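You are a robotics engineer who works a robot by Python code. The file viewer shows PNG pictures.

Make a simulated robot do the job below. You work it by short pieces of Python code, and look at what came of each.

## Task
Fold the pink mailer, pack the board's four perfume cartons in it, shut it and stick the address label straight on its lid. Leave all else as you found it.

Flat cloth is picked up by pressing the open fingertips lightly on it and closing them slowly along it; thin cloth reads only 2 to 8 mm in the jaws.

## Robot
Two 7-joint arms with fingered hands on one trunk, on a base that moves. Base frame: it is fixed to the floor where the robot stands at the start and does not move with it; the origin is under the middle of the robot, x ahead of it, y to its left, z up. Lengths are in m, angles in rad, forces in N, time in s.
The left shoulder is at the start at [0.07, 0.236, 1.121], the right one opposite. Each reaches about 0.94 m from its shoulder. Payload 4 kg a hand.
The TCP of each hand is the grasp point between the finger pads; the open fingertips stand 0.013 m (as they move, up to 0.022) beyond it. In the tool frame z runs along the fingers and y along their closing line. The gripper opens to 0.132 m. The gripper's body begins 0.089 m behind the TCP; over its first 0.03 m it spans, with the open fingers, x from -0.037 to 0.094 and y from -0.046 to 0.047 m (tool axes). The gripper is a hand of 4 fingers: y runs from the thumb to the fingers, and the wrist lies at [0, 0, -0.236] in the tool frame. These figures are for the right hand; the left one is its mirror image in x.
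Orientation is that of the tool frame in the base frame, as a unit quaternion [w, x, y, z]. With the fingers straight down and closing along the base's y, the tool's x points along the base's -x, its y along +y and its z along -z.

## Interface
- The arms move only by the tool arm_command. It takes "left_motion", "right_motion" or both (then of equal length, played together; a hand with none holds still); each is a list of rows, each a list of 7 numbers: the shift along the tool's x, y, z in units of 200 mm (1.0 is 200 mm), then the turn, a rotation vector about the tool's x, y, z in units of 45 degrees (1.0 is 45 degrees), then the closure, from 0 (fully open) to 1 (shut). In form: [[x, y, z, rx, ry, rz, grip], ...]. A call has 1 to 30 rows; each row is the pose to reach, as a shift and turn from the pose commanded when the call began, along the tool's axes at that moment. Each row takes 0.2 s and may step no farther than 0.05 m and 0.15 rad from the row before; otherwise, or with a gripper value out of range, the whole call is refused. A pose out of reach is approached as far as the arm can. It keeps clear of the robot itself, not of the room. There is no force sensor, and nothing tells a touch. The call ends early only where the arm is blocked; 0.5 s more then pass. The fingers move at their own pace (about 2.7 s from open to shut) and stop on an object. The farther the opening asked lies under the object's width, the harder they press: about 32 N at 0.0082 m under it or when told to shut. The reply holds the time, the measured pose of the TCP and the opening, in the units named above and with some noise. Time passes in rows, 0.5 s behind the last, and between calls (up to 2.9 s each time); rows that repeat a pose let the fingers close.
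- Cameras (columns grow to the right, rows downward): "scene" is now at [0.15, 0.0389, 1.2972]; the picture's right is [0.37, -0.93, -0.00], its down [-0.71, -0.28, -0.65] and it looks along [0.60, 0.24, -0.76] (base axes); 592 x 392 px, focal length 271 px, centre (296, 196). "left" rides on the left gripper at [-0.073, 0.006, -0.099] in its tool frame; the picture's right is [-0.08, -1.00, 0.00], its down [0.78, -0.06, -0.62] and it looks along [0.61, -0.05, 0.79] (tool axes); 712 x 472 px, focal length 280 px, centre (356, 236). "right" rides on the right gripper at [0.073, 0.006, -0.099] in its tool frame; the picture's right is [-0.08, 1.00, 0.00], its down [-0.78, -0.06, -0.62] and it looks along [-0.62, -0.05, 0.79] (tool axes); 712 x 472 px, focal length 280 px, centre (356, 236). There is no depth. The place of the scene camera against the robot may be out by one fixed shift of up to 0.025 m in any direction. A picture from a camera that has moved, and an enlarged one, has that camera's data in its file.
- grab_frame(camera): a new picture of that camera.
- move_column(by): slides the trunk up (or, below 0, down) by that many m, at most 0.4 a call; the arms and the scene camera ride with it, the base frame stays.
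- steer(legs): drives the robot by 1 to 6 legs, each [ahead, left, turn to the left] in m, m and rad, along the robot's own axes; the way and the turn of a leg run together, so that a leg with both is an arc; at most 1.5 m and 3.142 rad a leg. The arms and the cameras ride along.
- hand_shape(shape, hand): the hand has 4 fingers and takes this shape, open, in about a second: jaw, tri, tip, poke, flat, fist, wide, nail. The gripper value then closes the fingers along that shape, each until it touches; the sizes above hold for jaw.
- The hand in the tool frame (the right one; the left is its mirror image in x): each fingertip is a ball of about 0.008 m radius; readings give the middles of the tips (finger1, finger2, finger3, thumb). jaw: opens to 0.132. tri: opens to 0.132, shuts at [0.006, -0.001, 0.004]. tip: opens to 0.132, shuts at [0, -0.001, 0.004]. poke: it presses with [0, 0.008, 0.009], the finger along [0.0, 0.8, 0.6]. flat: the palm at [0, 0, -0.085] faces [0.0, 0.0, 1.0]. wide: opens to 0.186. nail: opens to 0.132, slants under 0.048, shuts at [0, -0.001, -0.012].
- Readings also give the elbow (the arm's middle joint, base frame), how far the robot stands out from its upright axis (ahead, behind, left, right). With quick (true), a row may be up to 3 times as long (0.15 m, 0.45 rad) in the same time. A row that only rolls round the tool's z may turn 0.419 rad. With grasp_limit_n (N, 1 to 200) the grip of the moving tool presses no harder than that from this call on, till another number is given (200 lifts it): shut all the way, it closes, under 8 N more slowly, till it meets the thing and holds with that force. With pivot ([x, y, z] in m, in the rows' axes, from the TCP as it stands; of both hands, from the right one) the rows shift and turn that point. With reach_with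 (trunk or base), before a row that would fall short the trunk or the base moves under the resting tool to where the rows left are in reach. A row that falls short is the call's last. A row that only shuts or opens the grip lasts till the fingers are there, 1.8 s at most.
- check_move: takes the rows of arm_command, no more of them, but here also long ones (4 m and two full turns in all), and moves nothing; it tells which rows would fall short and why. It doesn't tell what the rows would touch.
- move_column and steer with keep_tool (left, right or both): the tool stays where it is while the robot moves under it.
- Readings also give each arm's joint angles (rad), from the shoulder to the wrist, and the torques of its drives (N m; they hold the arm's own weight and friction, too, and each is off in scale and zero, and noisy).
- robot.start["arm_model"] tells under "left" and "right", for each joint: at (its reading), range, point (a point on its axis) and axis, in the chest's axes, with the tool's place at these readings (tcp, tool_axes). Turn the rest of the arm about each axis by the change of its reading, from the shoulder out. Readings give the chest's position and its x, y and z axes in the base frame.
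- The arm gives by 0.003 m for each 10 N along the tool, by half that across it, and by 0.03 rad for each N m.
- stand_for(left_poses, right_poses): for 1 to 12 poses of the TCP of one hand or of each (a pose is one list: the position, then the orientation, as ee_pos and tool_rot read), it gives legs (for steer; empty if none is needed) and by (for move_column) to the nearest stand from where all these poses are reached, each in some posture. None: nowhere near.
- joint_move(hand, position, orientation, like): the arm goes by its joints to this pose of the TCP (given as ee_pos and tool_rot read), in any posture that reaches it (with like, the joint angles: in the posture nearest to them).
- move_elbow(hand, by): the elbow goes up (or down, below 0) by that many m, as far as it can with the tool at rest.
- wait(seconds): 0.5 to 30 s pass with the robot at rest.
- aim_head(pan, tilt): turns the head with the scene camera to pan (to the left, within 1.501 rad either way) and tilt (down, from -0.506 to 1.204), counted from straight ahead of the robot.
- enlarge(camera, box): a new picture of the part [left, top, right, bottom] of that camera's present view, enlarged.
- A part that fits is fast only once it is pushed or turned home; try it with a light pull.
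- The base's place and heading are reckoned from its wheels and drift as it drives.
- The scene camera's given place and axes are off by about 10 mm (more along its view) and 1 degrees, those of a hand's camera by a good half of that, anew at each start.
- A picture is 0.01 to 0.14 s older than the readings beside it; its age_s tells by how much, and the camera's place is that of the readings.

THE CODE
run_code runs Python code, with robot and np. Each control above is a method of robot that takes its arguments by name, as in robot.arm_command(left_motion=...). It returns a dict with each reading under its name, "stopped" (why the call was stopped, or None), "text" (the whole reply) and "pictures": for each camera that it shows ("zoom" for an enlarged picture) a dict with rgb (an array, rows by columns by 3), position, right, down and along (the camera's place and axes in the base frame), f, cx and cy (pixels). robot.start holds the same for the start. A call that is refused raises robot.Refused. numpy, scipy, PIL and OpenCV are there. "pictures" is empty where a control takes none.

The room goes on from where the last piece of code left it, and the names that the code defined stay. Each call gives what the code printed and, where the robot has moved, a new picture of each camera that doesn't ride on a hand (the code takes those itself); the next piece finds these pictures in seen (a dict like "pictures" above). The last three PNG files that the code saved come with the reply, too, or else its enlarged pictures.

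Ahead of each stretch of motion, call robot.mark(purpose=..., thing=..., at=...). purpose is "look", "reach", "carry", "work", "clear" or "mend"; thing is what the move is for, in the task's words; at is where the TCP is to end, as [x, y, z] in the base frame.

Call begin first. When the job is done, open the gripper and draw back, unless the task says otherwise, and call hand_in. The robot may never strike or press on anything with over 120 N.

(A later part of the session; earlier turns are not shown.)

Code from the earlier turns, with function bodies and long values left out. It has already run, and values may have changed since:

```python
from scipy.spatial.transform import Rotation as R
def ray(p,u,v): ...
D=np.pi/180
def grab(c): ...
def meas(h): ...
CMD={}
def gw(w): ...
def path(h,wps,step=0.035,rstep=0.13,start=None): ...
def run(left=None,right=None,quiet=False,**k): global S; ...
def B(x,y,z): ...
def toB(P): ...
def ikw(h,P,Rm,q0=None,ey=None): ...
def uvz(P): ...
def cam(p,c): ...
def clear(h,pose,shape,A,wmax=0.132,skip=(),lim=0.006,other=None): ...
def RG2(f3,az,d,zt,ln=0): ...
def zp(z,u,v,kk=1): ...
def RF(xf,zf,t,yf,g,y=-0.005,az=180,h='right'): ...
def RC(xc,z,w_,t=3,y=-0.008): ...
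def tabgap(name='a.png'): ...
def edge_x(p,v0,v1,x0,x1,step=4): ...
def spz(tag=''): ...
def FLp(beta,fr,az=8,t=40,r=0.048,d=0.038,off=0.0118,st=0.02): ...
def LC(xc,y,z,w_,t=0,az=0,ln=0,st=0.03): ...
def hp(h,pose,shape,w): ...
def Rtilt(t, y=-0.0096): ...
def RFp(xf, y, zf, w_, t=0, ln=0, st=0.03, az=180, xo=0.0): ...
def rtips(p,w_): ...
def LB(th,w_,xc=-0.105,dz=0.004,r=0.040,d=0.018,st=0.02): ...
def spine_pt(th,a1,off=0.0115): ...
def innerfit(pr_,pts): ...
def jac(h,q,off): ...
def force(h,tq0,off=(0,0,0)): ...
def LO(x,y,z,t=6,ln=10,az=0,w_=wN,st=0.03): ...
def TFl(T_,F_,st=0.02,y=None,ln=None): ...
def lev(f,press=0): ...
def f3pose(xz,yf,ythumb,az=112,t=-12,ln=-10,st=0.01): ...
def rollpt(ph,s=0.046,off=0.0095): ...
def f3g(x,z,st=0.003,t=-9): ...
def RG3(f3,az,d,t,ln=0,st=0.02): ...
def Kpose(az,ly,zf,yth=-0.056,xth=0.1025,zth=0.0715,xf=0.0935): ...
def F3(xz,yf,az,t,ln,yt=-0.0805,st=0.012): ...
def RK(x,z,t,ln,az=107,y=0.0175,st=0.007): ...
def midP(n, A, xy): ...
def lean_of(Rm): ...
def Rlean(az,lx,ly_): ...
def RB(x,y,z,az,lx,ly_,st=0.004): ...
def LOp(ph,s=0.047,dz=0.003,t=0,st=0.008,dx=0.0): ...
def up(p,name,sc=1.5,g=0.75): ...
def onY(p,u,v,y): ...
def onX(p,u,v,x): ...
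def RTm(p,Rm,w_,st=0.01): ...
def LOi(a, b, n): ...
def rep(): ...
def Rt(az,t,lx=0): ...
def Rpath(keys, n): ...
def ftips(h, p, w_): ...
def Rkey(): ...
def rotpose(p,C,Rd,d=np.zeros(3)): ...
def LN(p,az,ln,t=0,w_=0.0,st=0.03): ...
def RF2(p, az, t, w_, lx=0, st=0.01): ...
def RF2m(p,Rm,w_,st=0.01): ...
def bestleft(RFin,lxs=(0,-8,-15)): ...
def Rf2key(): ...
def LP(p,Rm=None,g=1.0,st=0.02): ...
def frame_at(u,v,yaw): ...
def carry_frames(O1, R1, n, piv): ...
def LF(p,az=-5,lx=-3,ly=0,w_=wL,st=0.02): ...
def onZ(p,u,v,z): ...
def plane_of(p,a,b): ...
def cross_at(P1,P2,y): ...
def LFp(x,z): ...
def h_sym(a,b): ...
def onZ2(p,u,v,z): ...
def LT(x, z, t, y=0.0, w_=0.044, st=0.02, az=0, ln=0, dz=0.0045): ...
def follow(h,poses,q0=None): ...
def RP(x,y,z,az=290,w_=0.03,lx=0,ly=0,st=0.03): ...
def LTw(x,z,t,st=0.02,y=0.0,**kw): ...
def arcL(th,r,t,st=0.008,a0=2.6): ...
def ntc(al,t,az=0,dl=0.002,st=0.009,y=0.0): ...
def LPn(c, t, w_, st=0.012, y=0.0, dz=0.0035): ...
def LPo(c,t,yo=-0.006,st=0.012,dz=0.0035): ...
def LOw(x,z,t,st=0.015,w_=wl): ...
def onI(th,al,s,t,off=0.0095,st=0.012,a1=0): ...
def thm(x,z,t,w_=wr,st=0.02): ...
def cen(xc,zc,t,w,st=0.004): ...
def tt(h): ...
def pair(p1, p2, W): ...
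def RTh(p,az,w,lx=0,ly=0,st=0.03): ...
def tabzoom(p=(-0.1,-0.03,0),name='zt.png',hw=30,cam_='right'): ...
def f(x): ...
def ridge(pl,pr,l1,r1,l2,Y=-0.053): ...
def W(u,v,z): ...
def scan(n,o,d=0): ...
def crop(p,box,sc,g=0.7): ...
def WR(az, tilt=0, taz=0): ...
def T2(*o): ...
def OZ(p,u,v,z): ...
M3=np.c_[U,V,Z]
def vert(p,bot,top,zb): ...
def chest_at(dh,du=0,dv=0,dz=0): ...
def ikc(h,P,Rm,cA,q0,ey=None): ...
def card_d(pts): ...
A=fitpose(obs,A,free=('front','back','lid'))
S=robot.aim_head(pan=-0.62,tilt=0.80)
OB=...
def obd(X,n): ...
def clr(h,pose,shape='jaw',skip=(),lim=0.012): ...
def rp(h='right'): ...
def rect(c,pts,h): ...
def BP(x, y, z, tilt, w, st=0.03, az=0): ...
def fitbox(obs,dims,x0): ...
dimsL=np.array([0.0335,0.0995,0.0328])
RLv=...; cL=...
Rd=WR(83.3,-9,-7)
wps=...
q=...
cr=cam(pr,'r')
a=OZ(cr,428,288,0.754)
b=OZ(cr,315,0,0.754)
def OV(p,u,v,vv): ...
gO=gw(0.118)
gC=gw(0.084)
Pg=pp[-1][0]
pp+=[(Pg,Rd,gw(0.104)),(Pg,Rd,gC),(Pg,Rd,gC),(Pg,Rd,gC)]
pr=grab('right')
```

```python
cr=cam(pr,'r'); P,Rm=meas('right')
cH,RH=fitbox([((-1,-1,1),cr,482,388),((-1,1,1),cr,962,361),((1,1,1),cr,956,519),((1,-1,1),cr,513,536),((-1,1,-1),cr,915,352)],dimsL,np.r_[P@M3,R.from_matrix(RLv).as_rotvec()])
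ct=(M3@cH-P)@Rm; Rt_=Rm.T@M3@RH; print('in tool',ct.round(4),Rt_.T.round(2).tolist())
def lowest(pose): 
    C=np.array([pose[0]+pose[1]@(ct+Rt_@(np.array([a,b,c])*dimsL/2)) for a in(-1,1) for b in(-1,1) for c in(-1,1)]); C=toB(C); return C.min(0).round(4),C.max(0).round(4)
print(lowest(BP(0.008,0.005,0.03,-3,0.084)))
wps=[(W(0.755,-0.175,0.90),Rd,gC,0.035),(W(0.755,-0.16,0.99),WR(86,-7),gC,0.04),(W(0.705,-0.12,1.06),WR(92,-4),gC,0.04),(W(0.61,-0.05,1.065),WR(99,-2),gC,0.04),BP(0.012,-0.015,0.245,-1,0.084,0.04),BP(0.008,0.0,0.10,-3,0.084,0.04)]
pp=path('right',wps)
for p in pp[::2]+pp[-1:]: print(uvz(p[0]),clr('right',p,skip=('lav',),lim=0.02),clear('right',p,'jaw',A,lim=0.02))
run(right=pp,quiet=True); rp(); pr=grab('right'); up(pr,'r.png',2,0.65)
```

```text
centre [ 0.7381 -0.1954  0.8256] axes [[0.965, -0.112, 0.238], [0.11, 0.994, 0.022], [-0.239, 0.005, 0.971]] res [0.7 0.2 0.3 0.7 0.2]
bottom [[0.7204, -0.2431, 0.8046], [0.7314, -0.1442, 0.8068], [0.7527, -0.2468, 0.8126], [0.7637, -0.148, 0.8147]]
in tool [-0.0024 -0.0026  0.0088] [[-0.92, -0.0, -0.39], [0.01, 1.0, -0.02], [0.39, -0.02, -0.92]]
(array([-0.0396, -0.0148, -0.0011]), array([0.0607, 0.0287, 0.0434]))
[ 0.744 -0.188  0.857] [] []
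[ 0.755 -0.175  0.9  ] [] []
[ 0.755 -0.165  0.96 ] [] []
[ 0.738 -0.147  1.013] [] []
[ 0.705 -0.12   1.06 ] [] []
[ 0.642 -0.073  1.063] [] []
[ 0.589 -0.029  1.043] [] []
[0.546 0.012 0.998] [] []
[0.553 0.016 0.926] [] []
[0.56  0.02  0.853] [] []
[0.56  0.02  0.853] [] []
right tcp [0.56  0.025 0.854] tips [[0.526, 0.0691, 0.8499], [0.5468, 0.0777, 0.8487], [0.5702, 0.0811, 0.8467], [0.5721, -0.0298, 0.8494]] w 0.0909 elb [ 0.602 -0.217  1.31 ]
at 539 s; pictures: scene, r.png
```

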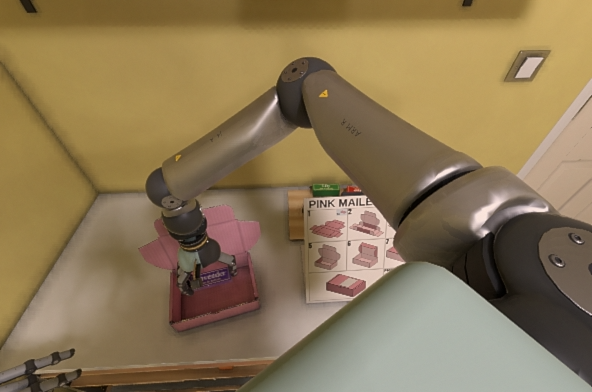

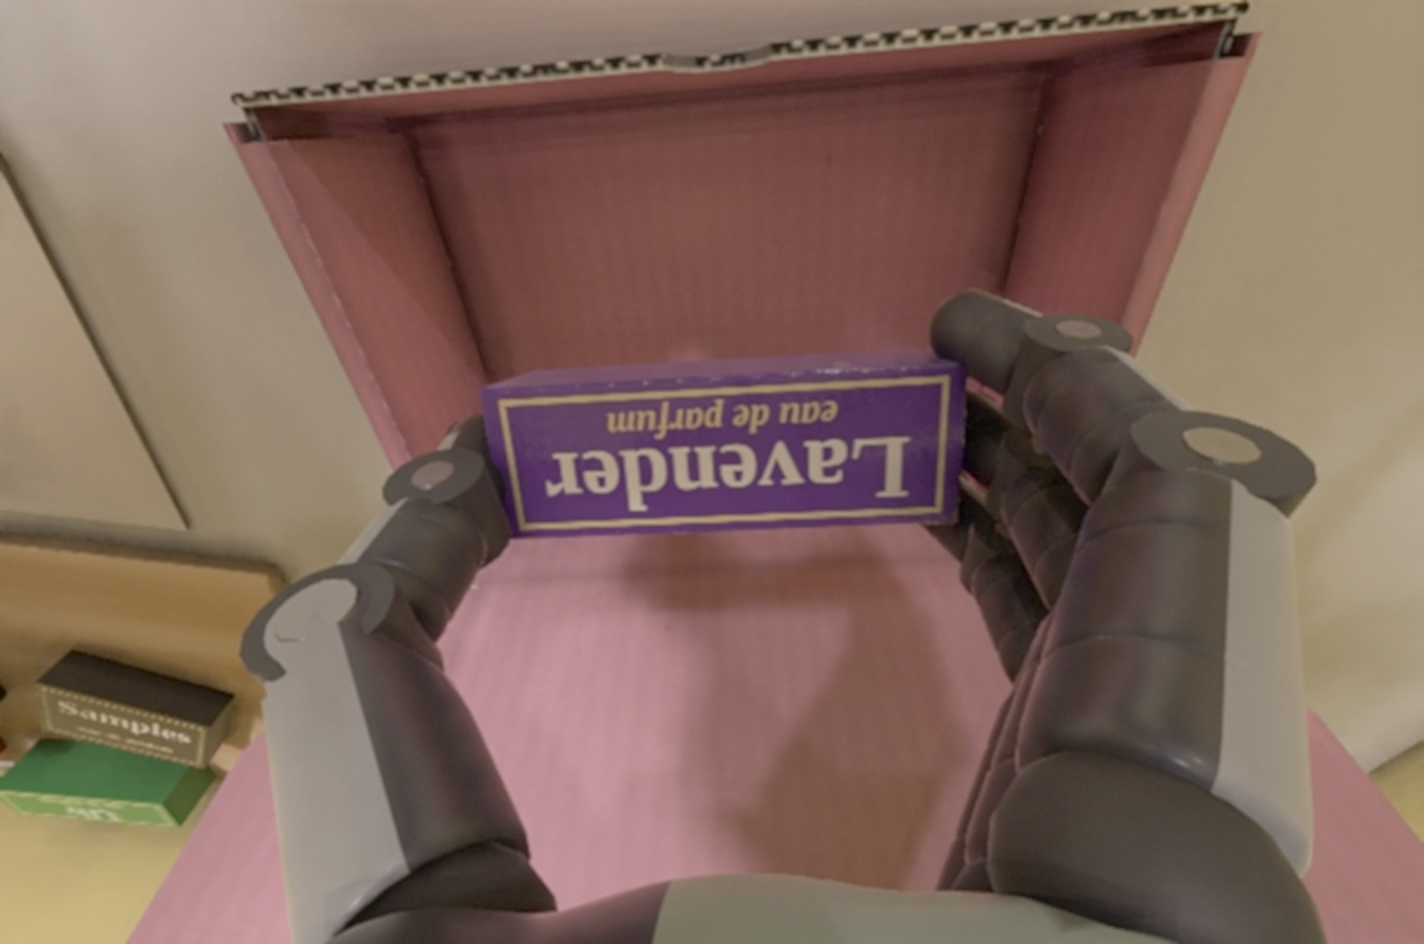

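```python
cr=cam(pr,'r')
print(onZ(cr,234/2,100/2,0.0603),onZ(cr,1247/2,8/2,0.0603))
wps=[BP(0.006,0.008,0.05,-3,0.084,0.025),BP(0.006,0.010,0.033,-3,0.084,0.008),BP(0.006,0.013,0.0275,-3,0.084,0.003)]
pp=path('right',wps)
for p in pp[-1:]: print(clear('right',(p[0],p[1],gw(0.112)),'jaw',A,lim=0.02))
run(right=pp,quiet=True); rp(); pr=grab('right'); up(pr,'r0.png',1.0,0.65)
e=pp[-1]; run(right=[(e[0],e[1],gw(0.095)),(e[0],e[1],gw(0.104)),(e[0],e[1],gw(0.113))],quiet=True); rp(); pr=grab('right'); up(pr,'r.png',1.5,0.65)
```

```text
[ 0.1058 -0.0717  0.0603] [-0.1065 -0.0717  0.0603]
[('base', 'th2', 13), ('lid', 'block', 5), ('tuck', 'block', 20), ('iR', 'th2', 16), ('table', 'th2', 16)]
right tcp [0.571 0.026 0.782] tips [[0.5378, 0.0703, 0.7783], [0.5586, 0.0789, 0.7771], [0.582, 0.0823, 0.7751], [0.5839, -0.0286, 0.7778]] w 0.0909 elb [ 0.596 -0.203  1.263]
right tcp [0.572 0.026 0.781] tips [[0.5345, 0.0828, 0.7768], [0.5575, 0.0885, 0.7768], [0.5789, 0.0933, 0.7742], [0.5865, -0.0391, 0.7771]] w 0.1124 elb [ 0.595 -0.204  1.265]
at 543 s; pictures: scene, r0.png, r.png
```

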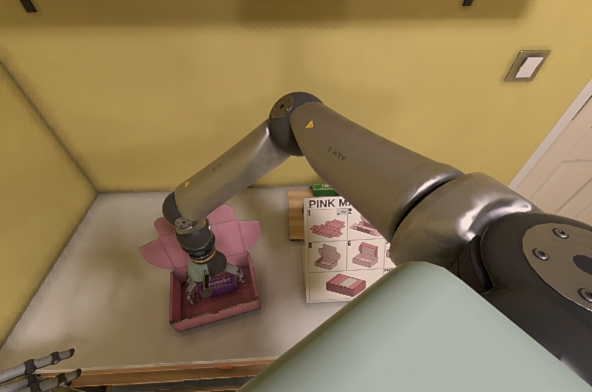

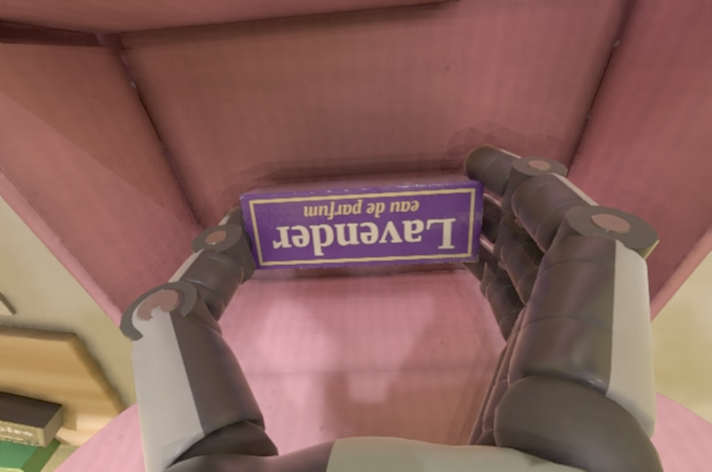

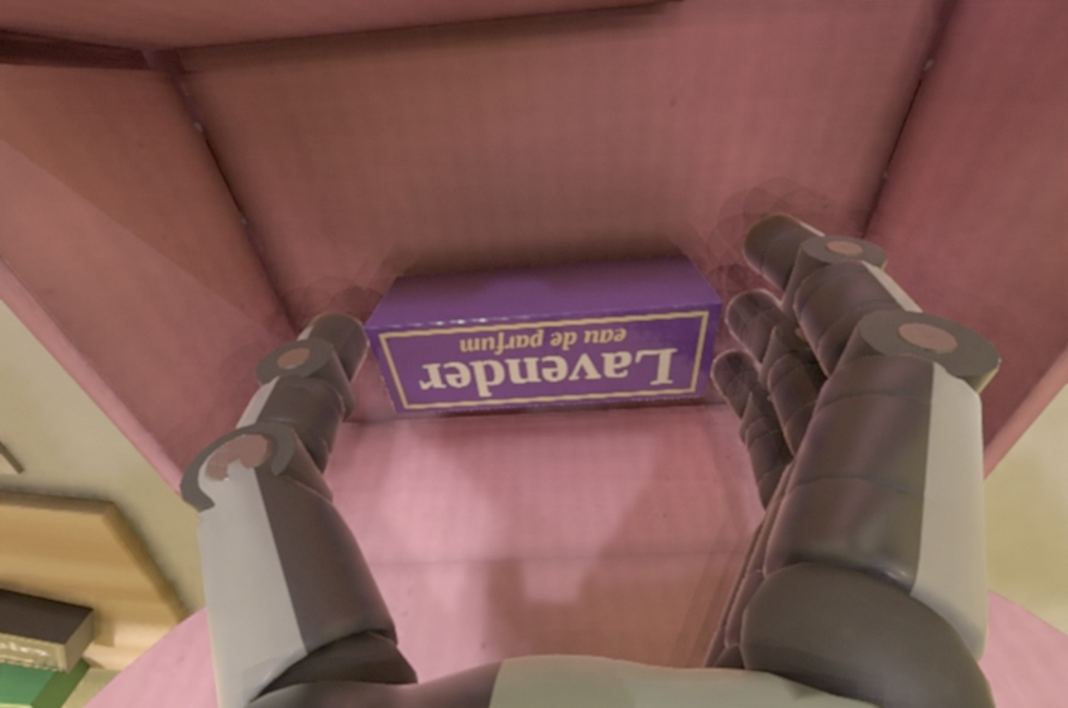

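```python
cr=cam(pr,'r'); Q=np.array([onZ(cr,u/1.5,v/1.5,0.0328) for u,v in [(364,330),(724,305),(701,398),(398,413)]]); print(Q.tolist(),Q.mean(0))
OB.pop('lav'); 
Ry_=WR(88.5,14,-1.5); gO=gw(0.114)
wps=[BP(0.006,0.008,0.075,-1,0.113,0.025),BP(0.012,-0.015,0.245,2,0.113,0.045),(W(0.61,-0.05,1.055),WR(99,5),gO,0.045),(W(0.75,-0.19,1.06),WR(93,10),gO,0.048),(W(0.875,-0.30,0.96),Ry_,gO,0.048),(W(0.917,-0.321,0.855),Ry_,gO,0.04)]
pp=path('right',wps); q=np.array(S['right_joint angles'])
for p in pp+path('right',[(W(0.9325,-0.321,0.785),Ry_,gO,0.03)],start=pp[-1]):
    q,ep,er,pts=ikw('right',p[0],p[1],q); c=(clr('right',p,lim=0.015),clear('right',p,'jaw',A,lim=0.015))
    if c[0] or c[1] or card_d(pts)<0.1: print(uvz(p[0]),c,'arm-card %.3f'%card_d(pts))
robot.mark(purpose='reach',thing='Lily perfume carton',at=list(map(float,W(0.9325,-0.323,0.785))))
run(right=pp,quiet=True); rp(); print(np.round(S['right_joint angles'],2),S['chest position']); pr=grab('right'); up(pr,'r.png',2,0.65)
```

```text
[[0.0564, 0.0033, 0.0328], [-0.0443, 0.0019, 0.0328], [-0.0433, 0.0355, 0.0328], [0.055, 0.0357, 0.0328]] [0.006  0.0191 0.0328]
[0.57  0.024 0.805] ([], [('lid', 'block', 13), ('tuck', 'block', 13)]) arm-card 0.159
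[ 0.927 -0.321  0.808] ([('lily', 'th2', 6), ('rose', 'th2', 7)], []) arm-card 0.107
[ 0.932 -0.321  0.785] ([('board', 'f1_2', 5), ('sam', 'f1_2', 12), ('lily', 'th1', -1), ('rose', 'th2', 5)], []) arm-card 0.088
right tcp [ 0.917 -0.319  0.855] tips [[0.8978, -0.255, 0.8434], [0.9205, -0.2552, 0.8504], [0.9422, -0.2558, 0.8543], [0.9166, -0.3856, 0.8507]] w 0.1135 elb [ 0.617 -0.447  1.288]
[ 1.59  0.91 -2.16  1.09 -0.88  0.08  0.86] [0.1645, -0.1349, 1.301]
at 549 s; pictures: scene, r.png
```

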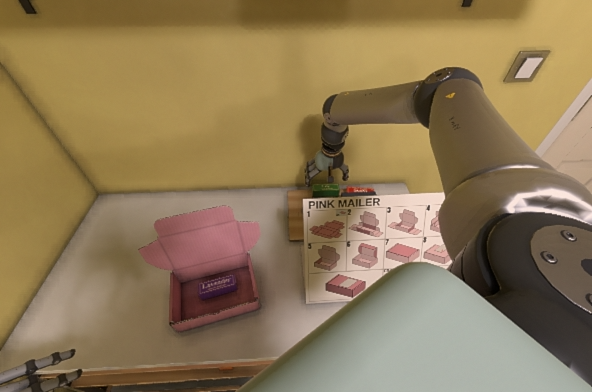

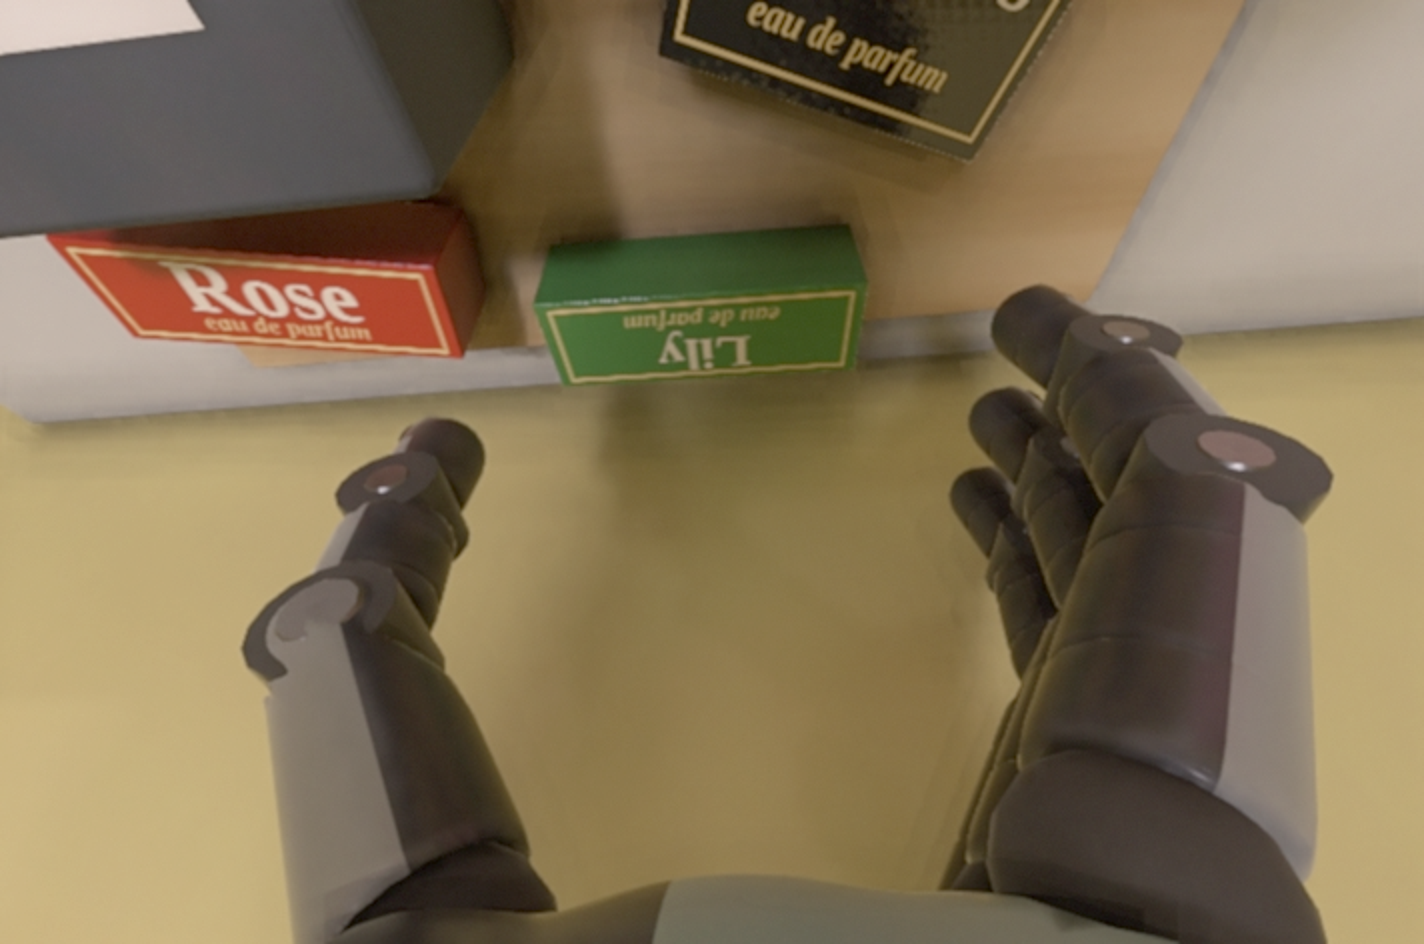

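```python
cr=cam(pr,'r')
lil=rect(cr,[(534,305),(867,281),(856,369),(563,386)],0.7948); ros=rect(cr,[(46,236),(434,265),(463,358),(134,338)],0.7948)
print('rose end',OZ(cr,434,265,0.7948),OZ(cr,463,358,0.7948),'wall',OZ(cr,700,372,0.7503),'disp',OZ(cr,437,196,0.837),OZ(cr,0,238,0.837))
c,a=lil; Ry_=WR(a,11,a-90)
P1=W(c[0]-0.001,c[1]+0.0015,0.7855)
wps=[(P1+W(-0.005,0,0.03),Ry_,gw(0.113),0.025),(P1,Ry_,gw(0.113),0.012)]
pp=path('right',wps); P2=W(c[0]-0.001,c[1],0.7855)
run(right=pp,quiet=True); rp(); pr=grab('right'); up(pr,'r0.png',1.0,0.65)
run(right=[(P2,Ry_,gw(0.102)),(P2,Ry_,gC),(P2,Ry_,gC),(P2,Ry_,gC)],quiet=True,grasp_limit_n=22); rp(); print(tt('right').tolist())
robot.mark(purpose='carry',thing='Lily perfume carton',at=list(map(float,B(0.0,0.01,0.023))))
run(right=path('right',[(P2+W(-0.002,0.003,0.02),Ry_,gC,0.01),(P2+W(-0.015,0.015,0.07),Ry_,gC,0.025)]),quiet=True); rp(); pr=grab('right'); up(pr,'r.png',2,0.65)
```

```text
centre [ 0.9325 -0.3274  0.7948] L 0.0986 W 0.0332 az 88.5
centre [ 0.9064 -0.4508  0.7948] L 0.0987 W 0.0336 az 79.2
rose end [ 0.8993 -0.3989  0.7948] [ 0.9321 -0.4057  0.7948] wall [ 0.9863 -0.3345  0.7503] disp [ 0.8627 -0.367   0.837 ] [ 0.8619 -0.4507  0.837 ]
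right tcp [ 0.932 -0.325  0.786] tips [[0.9115, -0.2609, 0.7763], [0.9346, -0.2611, 0.7821], [0.9564, -0.2617, 0.7848], [0.9305, -0.3913, 0.7834]] w 0.1135 elb [ 0.619 -0.386  1.227]
right tcp [ 0.932 -0.325  0.786] tips [[0.9114, -0.2799, 0.7762], [0.9344, -0.2701, 0.7812], [0.9569, -0.2755, 0.7852], [0.9317, -0.3816, 0.782]] w 0.0853 elb [ 0.62  -0.389  1.231]
[[0.0234, 0.0442, 0.0054], [0.0002, 0.0546, 0.0049], [-0.0228, 0.0498, 0.0053], [-0.0002, -0.0569, 0.0039]]
right tcp [ 0.915 -0.31   0.857] tips [[0.8944, -0.2641, 0.8475], [0.9173, -0.2551, 0.8519], [0.9398, -0.2604, 0.856], [0.9146, -0.3665, 0.853]] w 0.0862 elb [ 0.62  -0.428  1.283]
at 554 s; pictures: scene, r0.png, r.png
```

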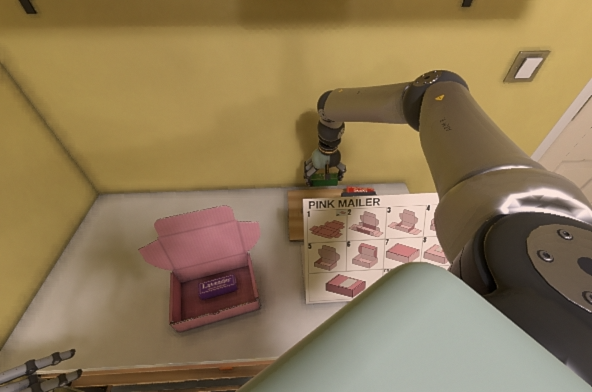

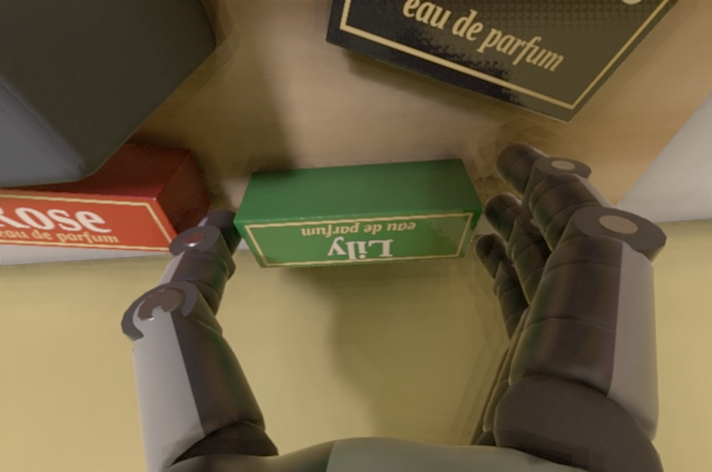

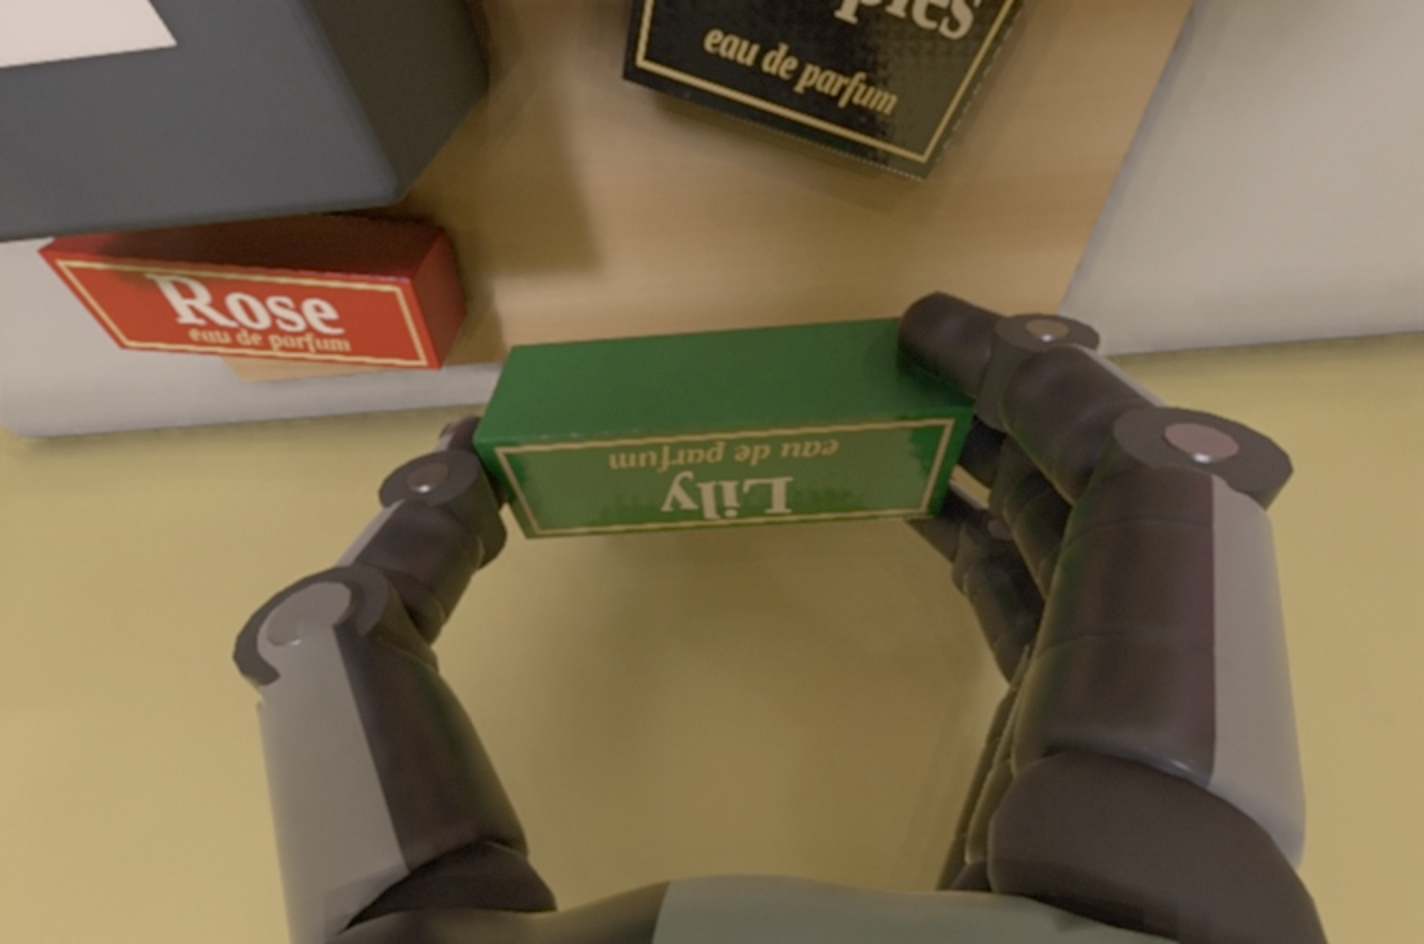

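```python
gC2=gw(0.074); P,Rm=CMD['right']
run(right=[(P,Rm,gC2)]*3,quiet=True,grasp_limit_n=25); rp(); print(tt('right').tolist())
pr=grab('right'); up(pr,'r.png',2,0.65)
```

```text
right tcp [ 0.915 -0.31   0.856] tips [[0.8941, -0.27, 0.8466], [0.9185, -0.2523, 0.8524], [0.9401, -0.271, 0.8555], [0.9146, -0.3623, 0.8522]] w 0.0768 elb [ 0.62  -0.428  1.283]
[[0.0237, 0.0394, 0.0053], [-0.0009, 0.0577, 0.0042], [-0.0231, 0.0395, 0.0055], [0.0002, -0.0524, 0.0042]]
at 556 s; pictures: scene, r.png
```

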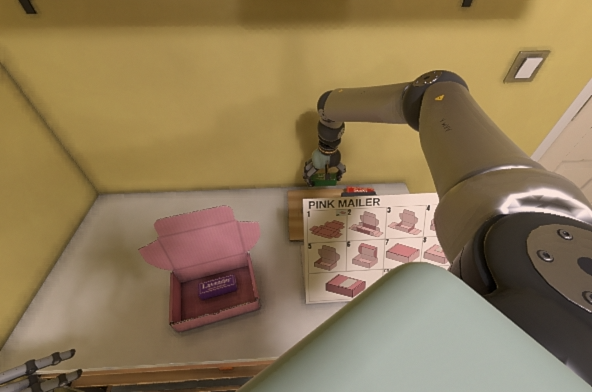

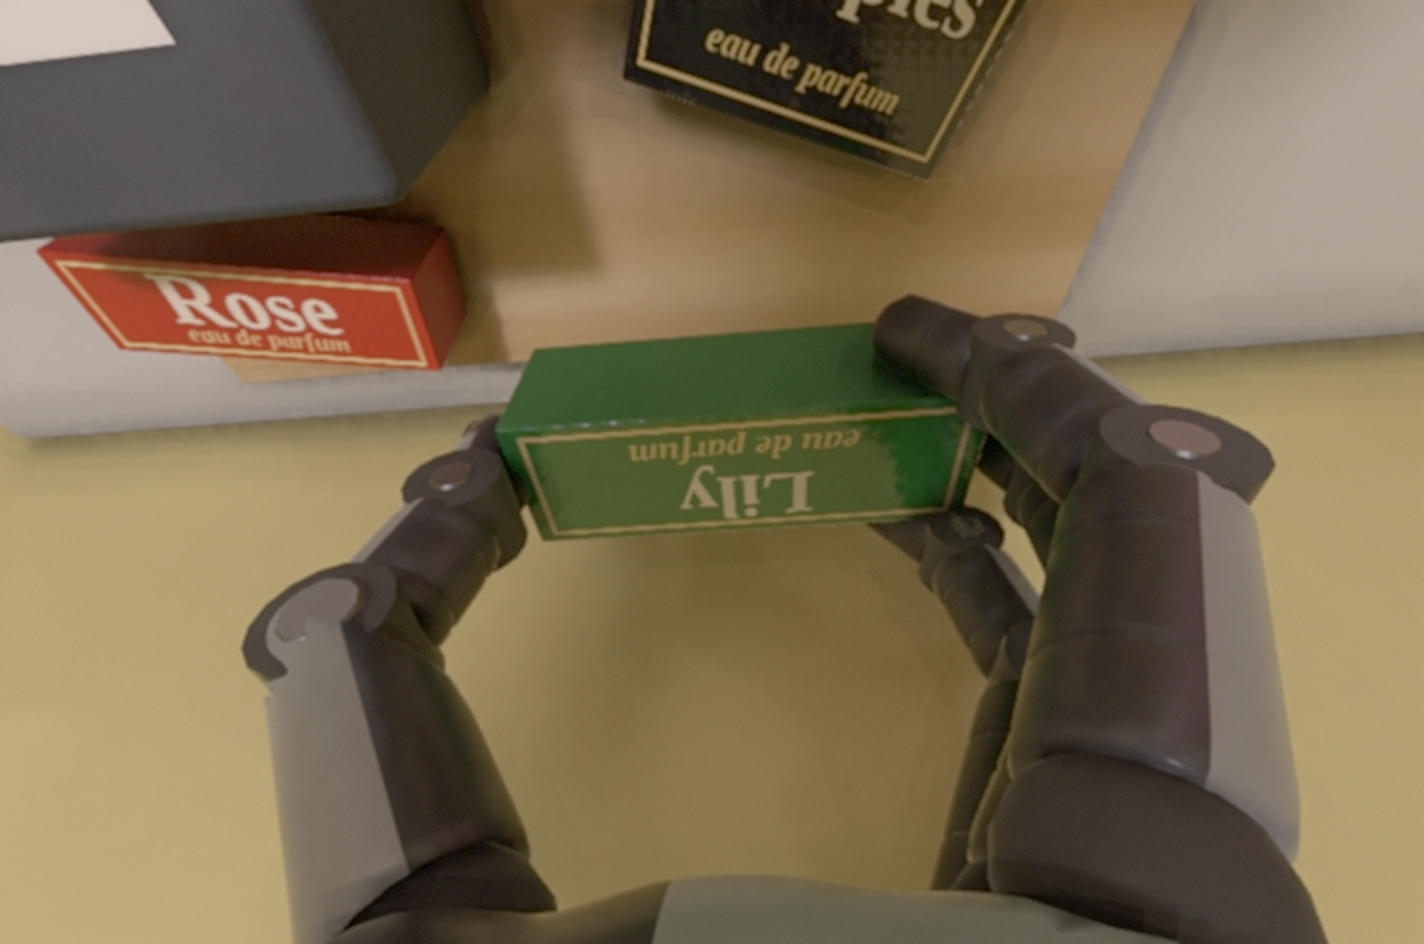

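```python
cr=cam(pr,'r'); P,Rm=meas('right')
cH,RH=fitbox([((-1,-1,1),cr,495,430),((1,1,1),cr,961,511),((1,-1,1),cr,545,540),((-1,-1,-1),cr,536,350)],dimsL,np.r_[P@M3,0,0,0])
ct=(M3@cH-P)@Rm; Rt_=Rm.T@M3@RH; print('in tool',ct.round(4),Rt_.T.round(2).tolist())
for tl in (7,9,11): print(tl,lowest(BP(-0.017,-0.02,0.024,tl,0.074)))
wps=[(W(0.87,-0.285,0.95),WR(89,11),gC2,0.04),(W(0.76,-0.19,1.06),WR(93,11),gC2,0.04),(W(0.61,-0.05,1.065),WR(99,10),gC2,0.04),BP(0.0,-0.025,0.245,9,0.074,0.04),BP(-0.017,-0.022,0.09,9,0.074,0.04)]
pp=path('right',wps)
for p in pp: 
    c=(clr('right',p,skip=('lily',),lim=0.02),clear('right',p,'jaw',A,lim=0.02))
    if c[0] or c[1]: print(uvz(p[0]),c)
run(right=pp,quiet=True); rp(); pr=grab('right'); up(pr,'r.png',2,0.65)
```

```text
centre [ 0.9181 -0.3061  0.8461] axes [[0.99, 0.006, 0.14], [-0.006, 1.0, 0.002], [-0.14, -0.003, 0.99]] res [0.2 0.1 0.3 0.3]
bottom [[0.9041, -0.3559, 0.8274], [0.9035, -0.2564, 0.8277], [0.9373, -0.3557, 0.8321], [0.9366, -0.2562, 0.8323]]
in tool [-0.0006  0.0039  0.0106] [[-1.0, 0.03, 0.06], [0.03, 1.0, -0.01], [-0.06, -0.01, -1.0]]
7 (array([-0.0712, -0.0375, -0.0042]), array([0.0295, 0.0013, 0.0313]))
9 (array([-0.0712, -0.0377, -0.0046]), array([0.0295, 0.0022, 0.0318]))
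11 (array([-0.0712, -0.0378, -0.005 ]), array([0.0295, 0.003 , 0.0324]))
right tcp [0.533 0.038 0.842] tips [[0.502, 0.0738, 0.8334], [0.5197, 0.0966, 0.8388], [0.5462, 0.0834, 0.8407], [0.5453, -0.0125, 0.8382]] w 0.0776 elb [ 0.586 -0.181  1.315]
at 561 s; pictures: scene, r.png
```

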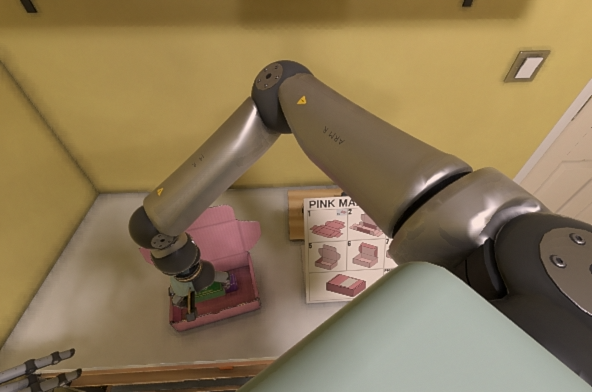

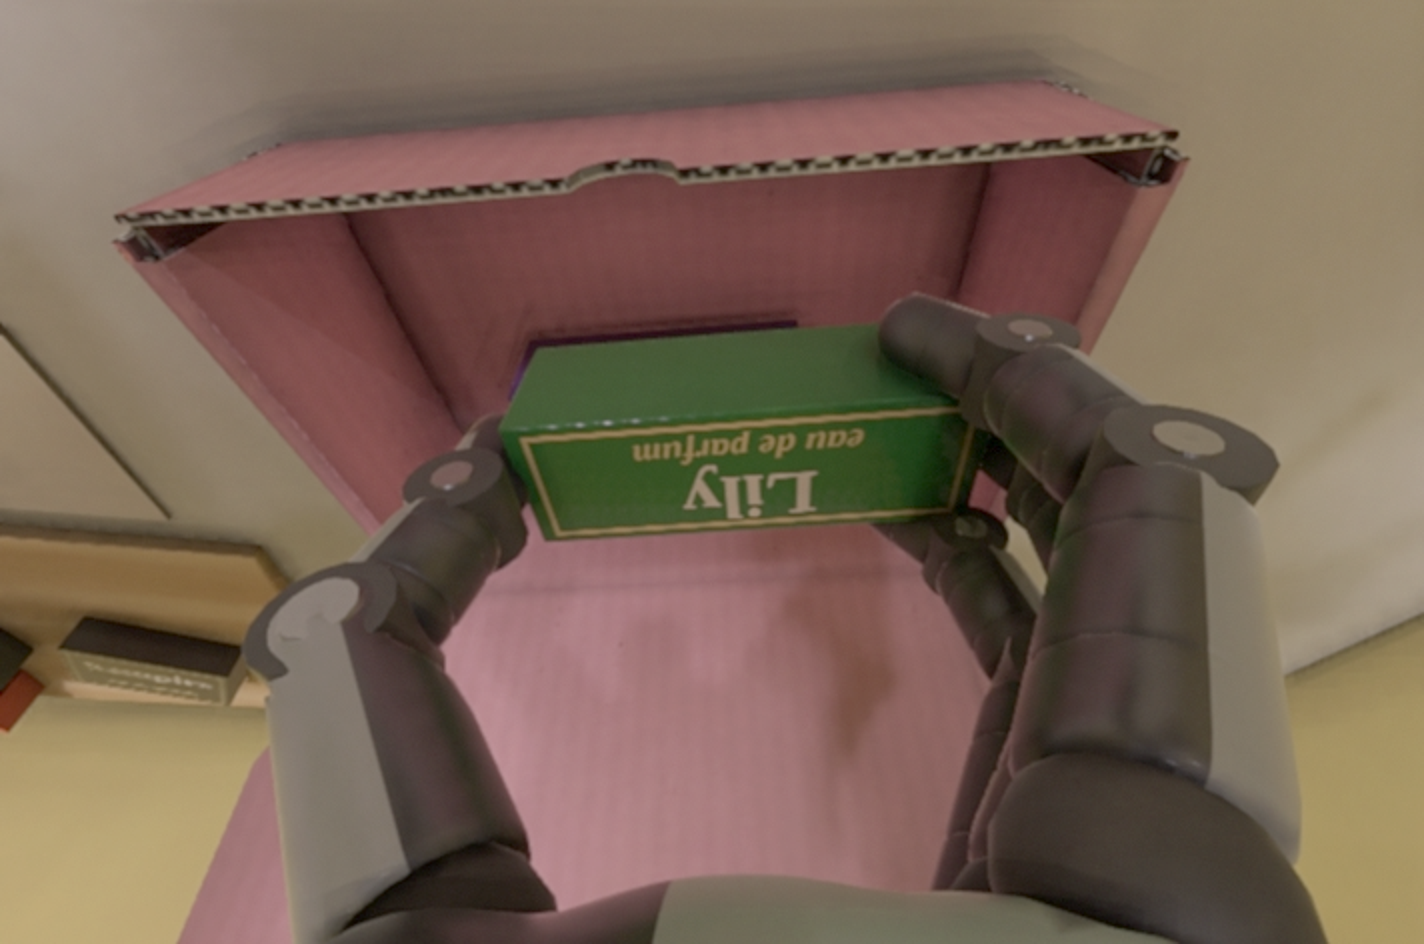

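```python
wps=[BP(-0.018,-0.025,0.045,5,0.074,0.025),BP(-0.018,-0.024,0.029,5,0.074,0.008),BP(-0.018,0.0105,0.0285,5,0.074,0.012)]
pp=path('right',wps); print(clear('right',(pp[-1][0],pp[-1][1],gw(0.1)),'jaw',A,lim=0.02))
run(right=pp,quiet=True); rp(); pr=grab('right'); up(pr,'r0.png',1.0,0.65)
wps=[BP(-0.017,0.0105,0.0275,5,0.085),BP(-0.016,0.0105,0.0275,5,0.093),BP(0.008,0.0105,0.0275,5,0.093,0.012),BP(0.007,0.0105,0.0275,5,0.103),BP(0.005,0.0105,0.0275,5,0.114)]
run(right=path('right',wps),quiet=True); rp()
robot.mark(purpose='clear',thing='Lily perfume carton',at=list(map(float,B(0.005,0.0,0.1))))
run(right=path('right',[BP(0.005,0.008,0.06,5,0.114,0.02),BP(0.005,0.0,0.11,5,0.114,0.03)]),quiet=True); pr=grab('right'); up(pr,'r.png',2,0.65)
```

```text
[('base', 'f1_2', 14), ('sL', 'f3_1', 19), ('iL', 'f1_2', 15), ('table', 'f1_2', 17)]
right tcp [0.564 0.049 0.782] tips [[0.5327, 0.0845, 0.7747], [0.5507, 0.1074, 0.7786], [0.5772, 0.0942, 0.7789], [0.5763, -0.0017, 0.7778]] w 0.0776 elb [ 0.582 -0.184  1.262]
right tcp [0.569 0.027 0.781] tips [[0.5295, 0.0962, 0.7764], [0.5531, 0.0995, 0.7752], [0.5742, 0.1056, 0.781], [0.5847, -0.0369, 0.7776]] w 0.122 elb [ 0.598 -0.211  1.252]
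at 567 s; pictures: scene, r0.png, r.png
```

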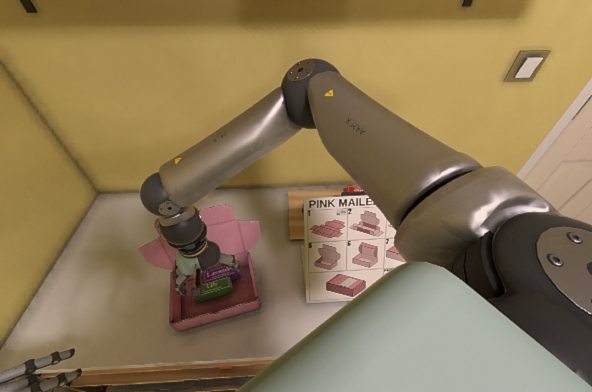

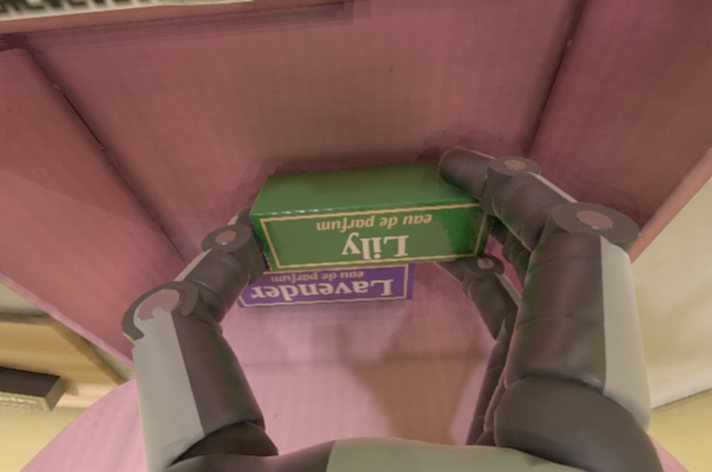

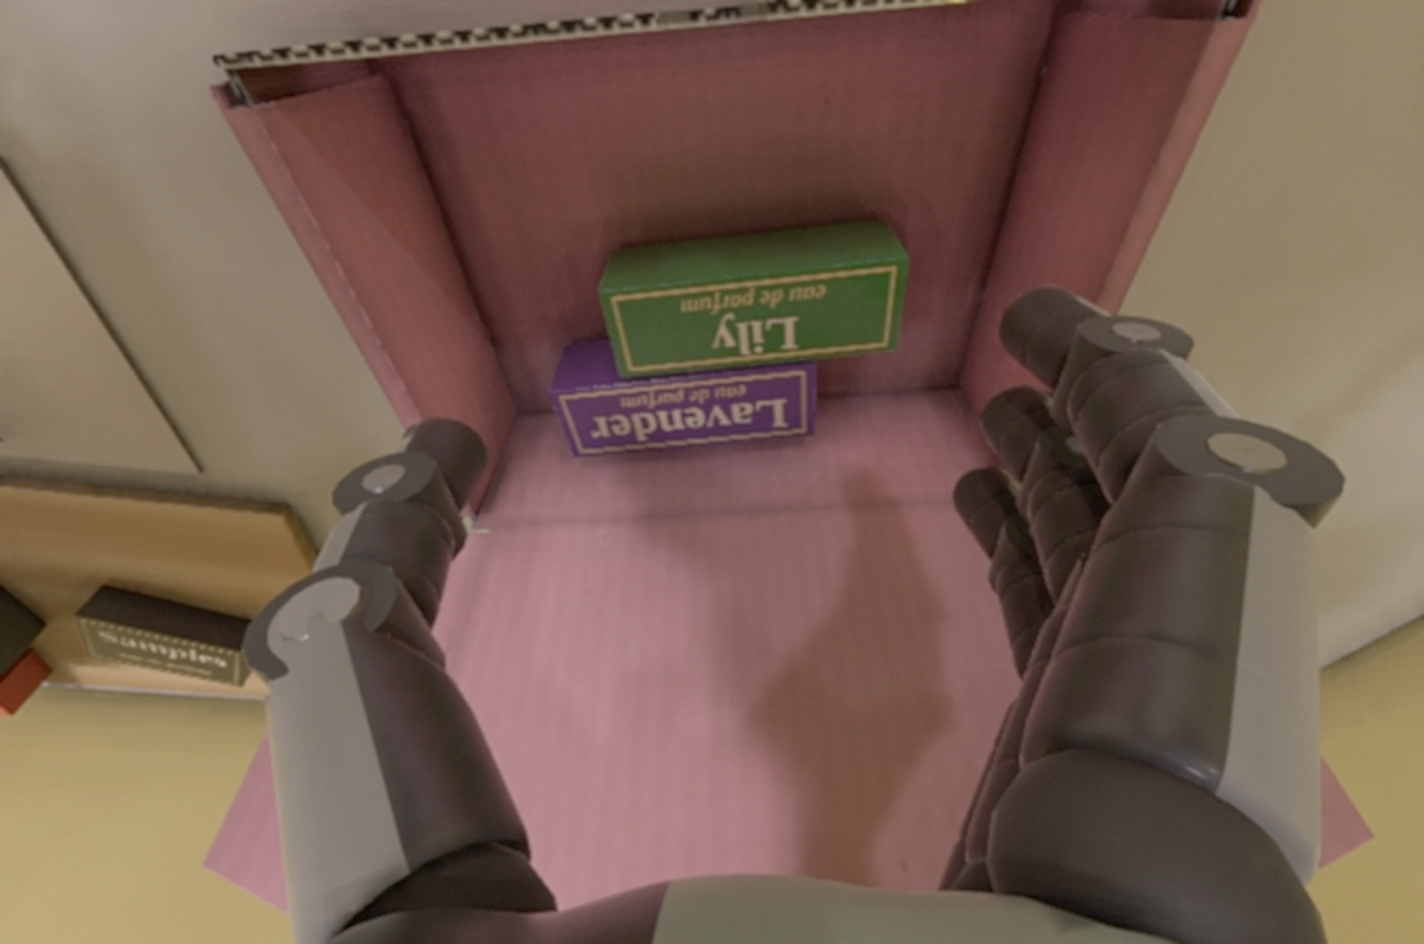

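```python
cr=cam(pr,'r')
for nm,pts in (('lily',[(599,293),(910,259),(896,349),(620,377)]),('lav',[(549,394),(815,366),(813,431),(574,458)])):
    Q=np.array([onZ(cr,u/2,v/2,0.0328) for u,v in pts]); print(nm,Q[:,:2].tolist(),Q.mean(0))
print('box',onZ(cr,215/2,61/2,0.0603),onZ(cr,517/2,413/2,0),onZ(cr,958/2,387/2,0))
OB.pop('lily'); OB['rose']=((0.9064,-0.4508,0.7785),(0.0498,0.0168,0.0165),79.2)
Rr_=WR(79.2,7,-11); gO=gw(0.118)
Pr=W(0.9064,-0.4508,0.7865)-0.005*W(np.cos(-10.8*D),np.sin(-10.8*D),0)
wps=[BP(0.012,-0.015,0.245,4,0.116,0.045),(W(0.61,-0.05,1.055),WR(99,5),gO,0.045),(W(0.75,-0.23,1.065),WR(90,7),gO,0.048),(W(0.865,-0.40,0.98),Rr_,gO,0.048),(Pr+W(-0.004,0,0.085),Rr_,gO,0.04)]
pp=path('right',wps); q=np.array(S['right_joint angles'])
for p in pp+path('right',[(Pr,Rr_,gO,0.02)],start=pp[-1]):
    q,ep,er,pts=ikw('right',p[0],p[1],q); c=(clr('right',p,lim=0.02),clear('right',p,'jaw',A,lim=0.015))
    if c[0] or c[1] or card_d(pts)<0.1: print(uvz(p[0]),c,'arm-card %.3f'%card_d(pts),round(q[3],2),round(ep,4))
```

```text
lily [[0.0419, -0.0015], [-0.0582, -0.0056], [-0.0588, 0.0269], [0.0411, 0.0314]] [-0.0085  0.0128  0.0328]
lav [[0.0692, 0.037], [-0.0305, 0.0319], [-0.0313, 0.0624], [0.0676, 0.0697]] [0.0187 0.0502 0.0328]
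box [ 0.1057 -0.0716  0.0603] [0.1    0.0688 0.    ] [-0.1003  0.069   0.    ]
[ 0.898 -0.45   0.854] ([('disp', 'f1_2', 19)], []) arm-card 0.150 0.86 0.0
[ 0.899 -0.45   0.837] ([('disp', 'f1_2', 16)], []) arm-card 0.137 0.81 0.0
[ 0.9  -0.45  0.82] ([('disp', 'f1_1', 13), ('rose', 'th2', 19)], []) arm-card 0.124 0.75 0.0
[ 0.901 -0.45   0.804] ([('disp', 'f1_0', 10), ('rose', 'f2_2', 10)], []) arm-card 0.110 0.68 0.0
[ 0.901 -0.45   0.786] ([('disp', 'f1_0', 6), ('board', 'f1_2', 10), ('rose', 'th1', 5)], []) arm-card 0.097 0.59 0.0
at 567 s; pictures: none, as the robot has not moved
```

```python
Rr_=WR(79.2,6,-11)
wps=[BP(0.012,-0.015,0.245,4,0.116,0.045),(W(0.61,-0.05,1.055),WR(99,5),gO,0.045),(W(0.75,-0.23,1.065),WR(90,6),gO,0.048),(W(0.865,-0.40,0.98),Rr_,gO,0.048),(Pr+W(0.0,0,0.075),Rr_,gO,0.04)]
robot.mark(purpose='reach',thing='Rose perfume carton',at=list(map(float,Pr)))
run(right=path('right',wps),quiet=True); rp(); print(np.round(S['right_joint angles'],2),S['chest position']); pr=grab('right'); up(pr,'r.png',2,0.65)
```

```text
right tcp [ 0.9   -0.448  0.864] tips [[0.8911, -0.377, 0.8563], [0.914, -0.3825, 0.8589], [0.9357, -0.3866, 0.8609], [0.8871, -0.5161, 0.8593]] w 0.1178 elb [ 0.599 -0.488  1.286]
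[ 1.59  1.04 -2.17  0.92 -1.02  0.28  0.74] [0.1649, -0.1348, 1.2959]
at 572 s; pictures: scene, r.png
```

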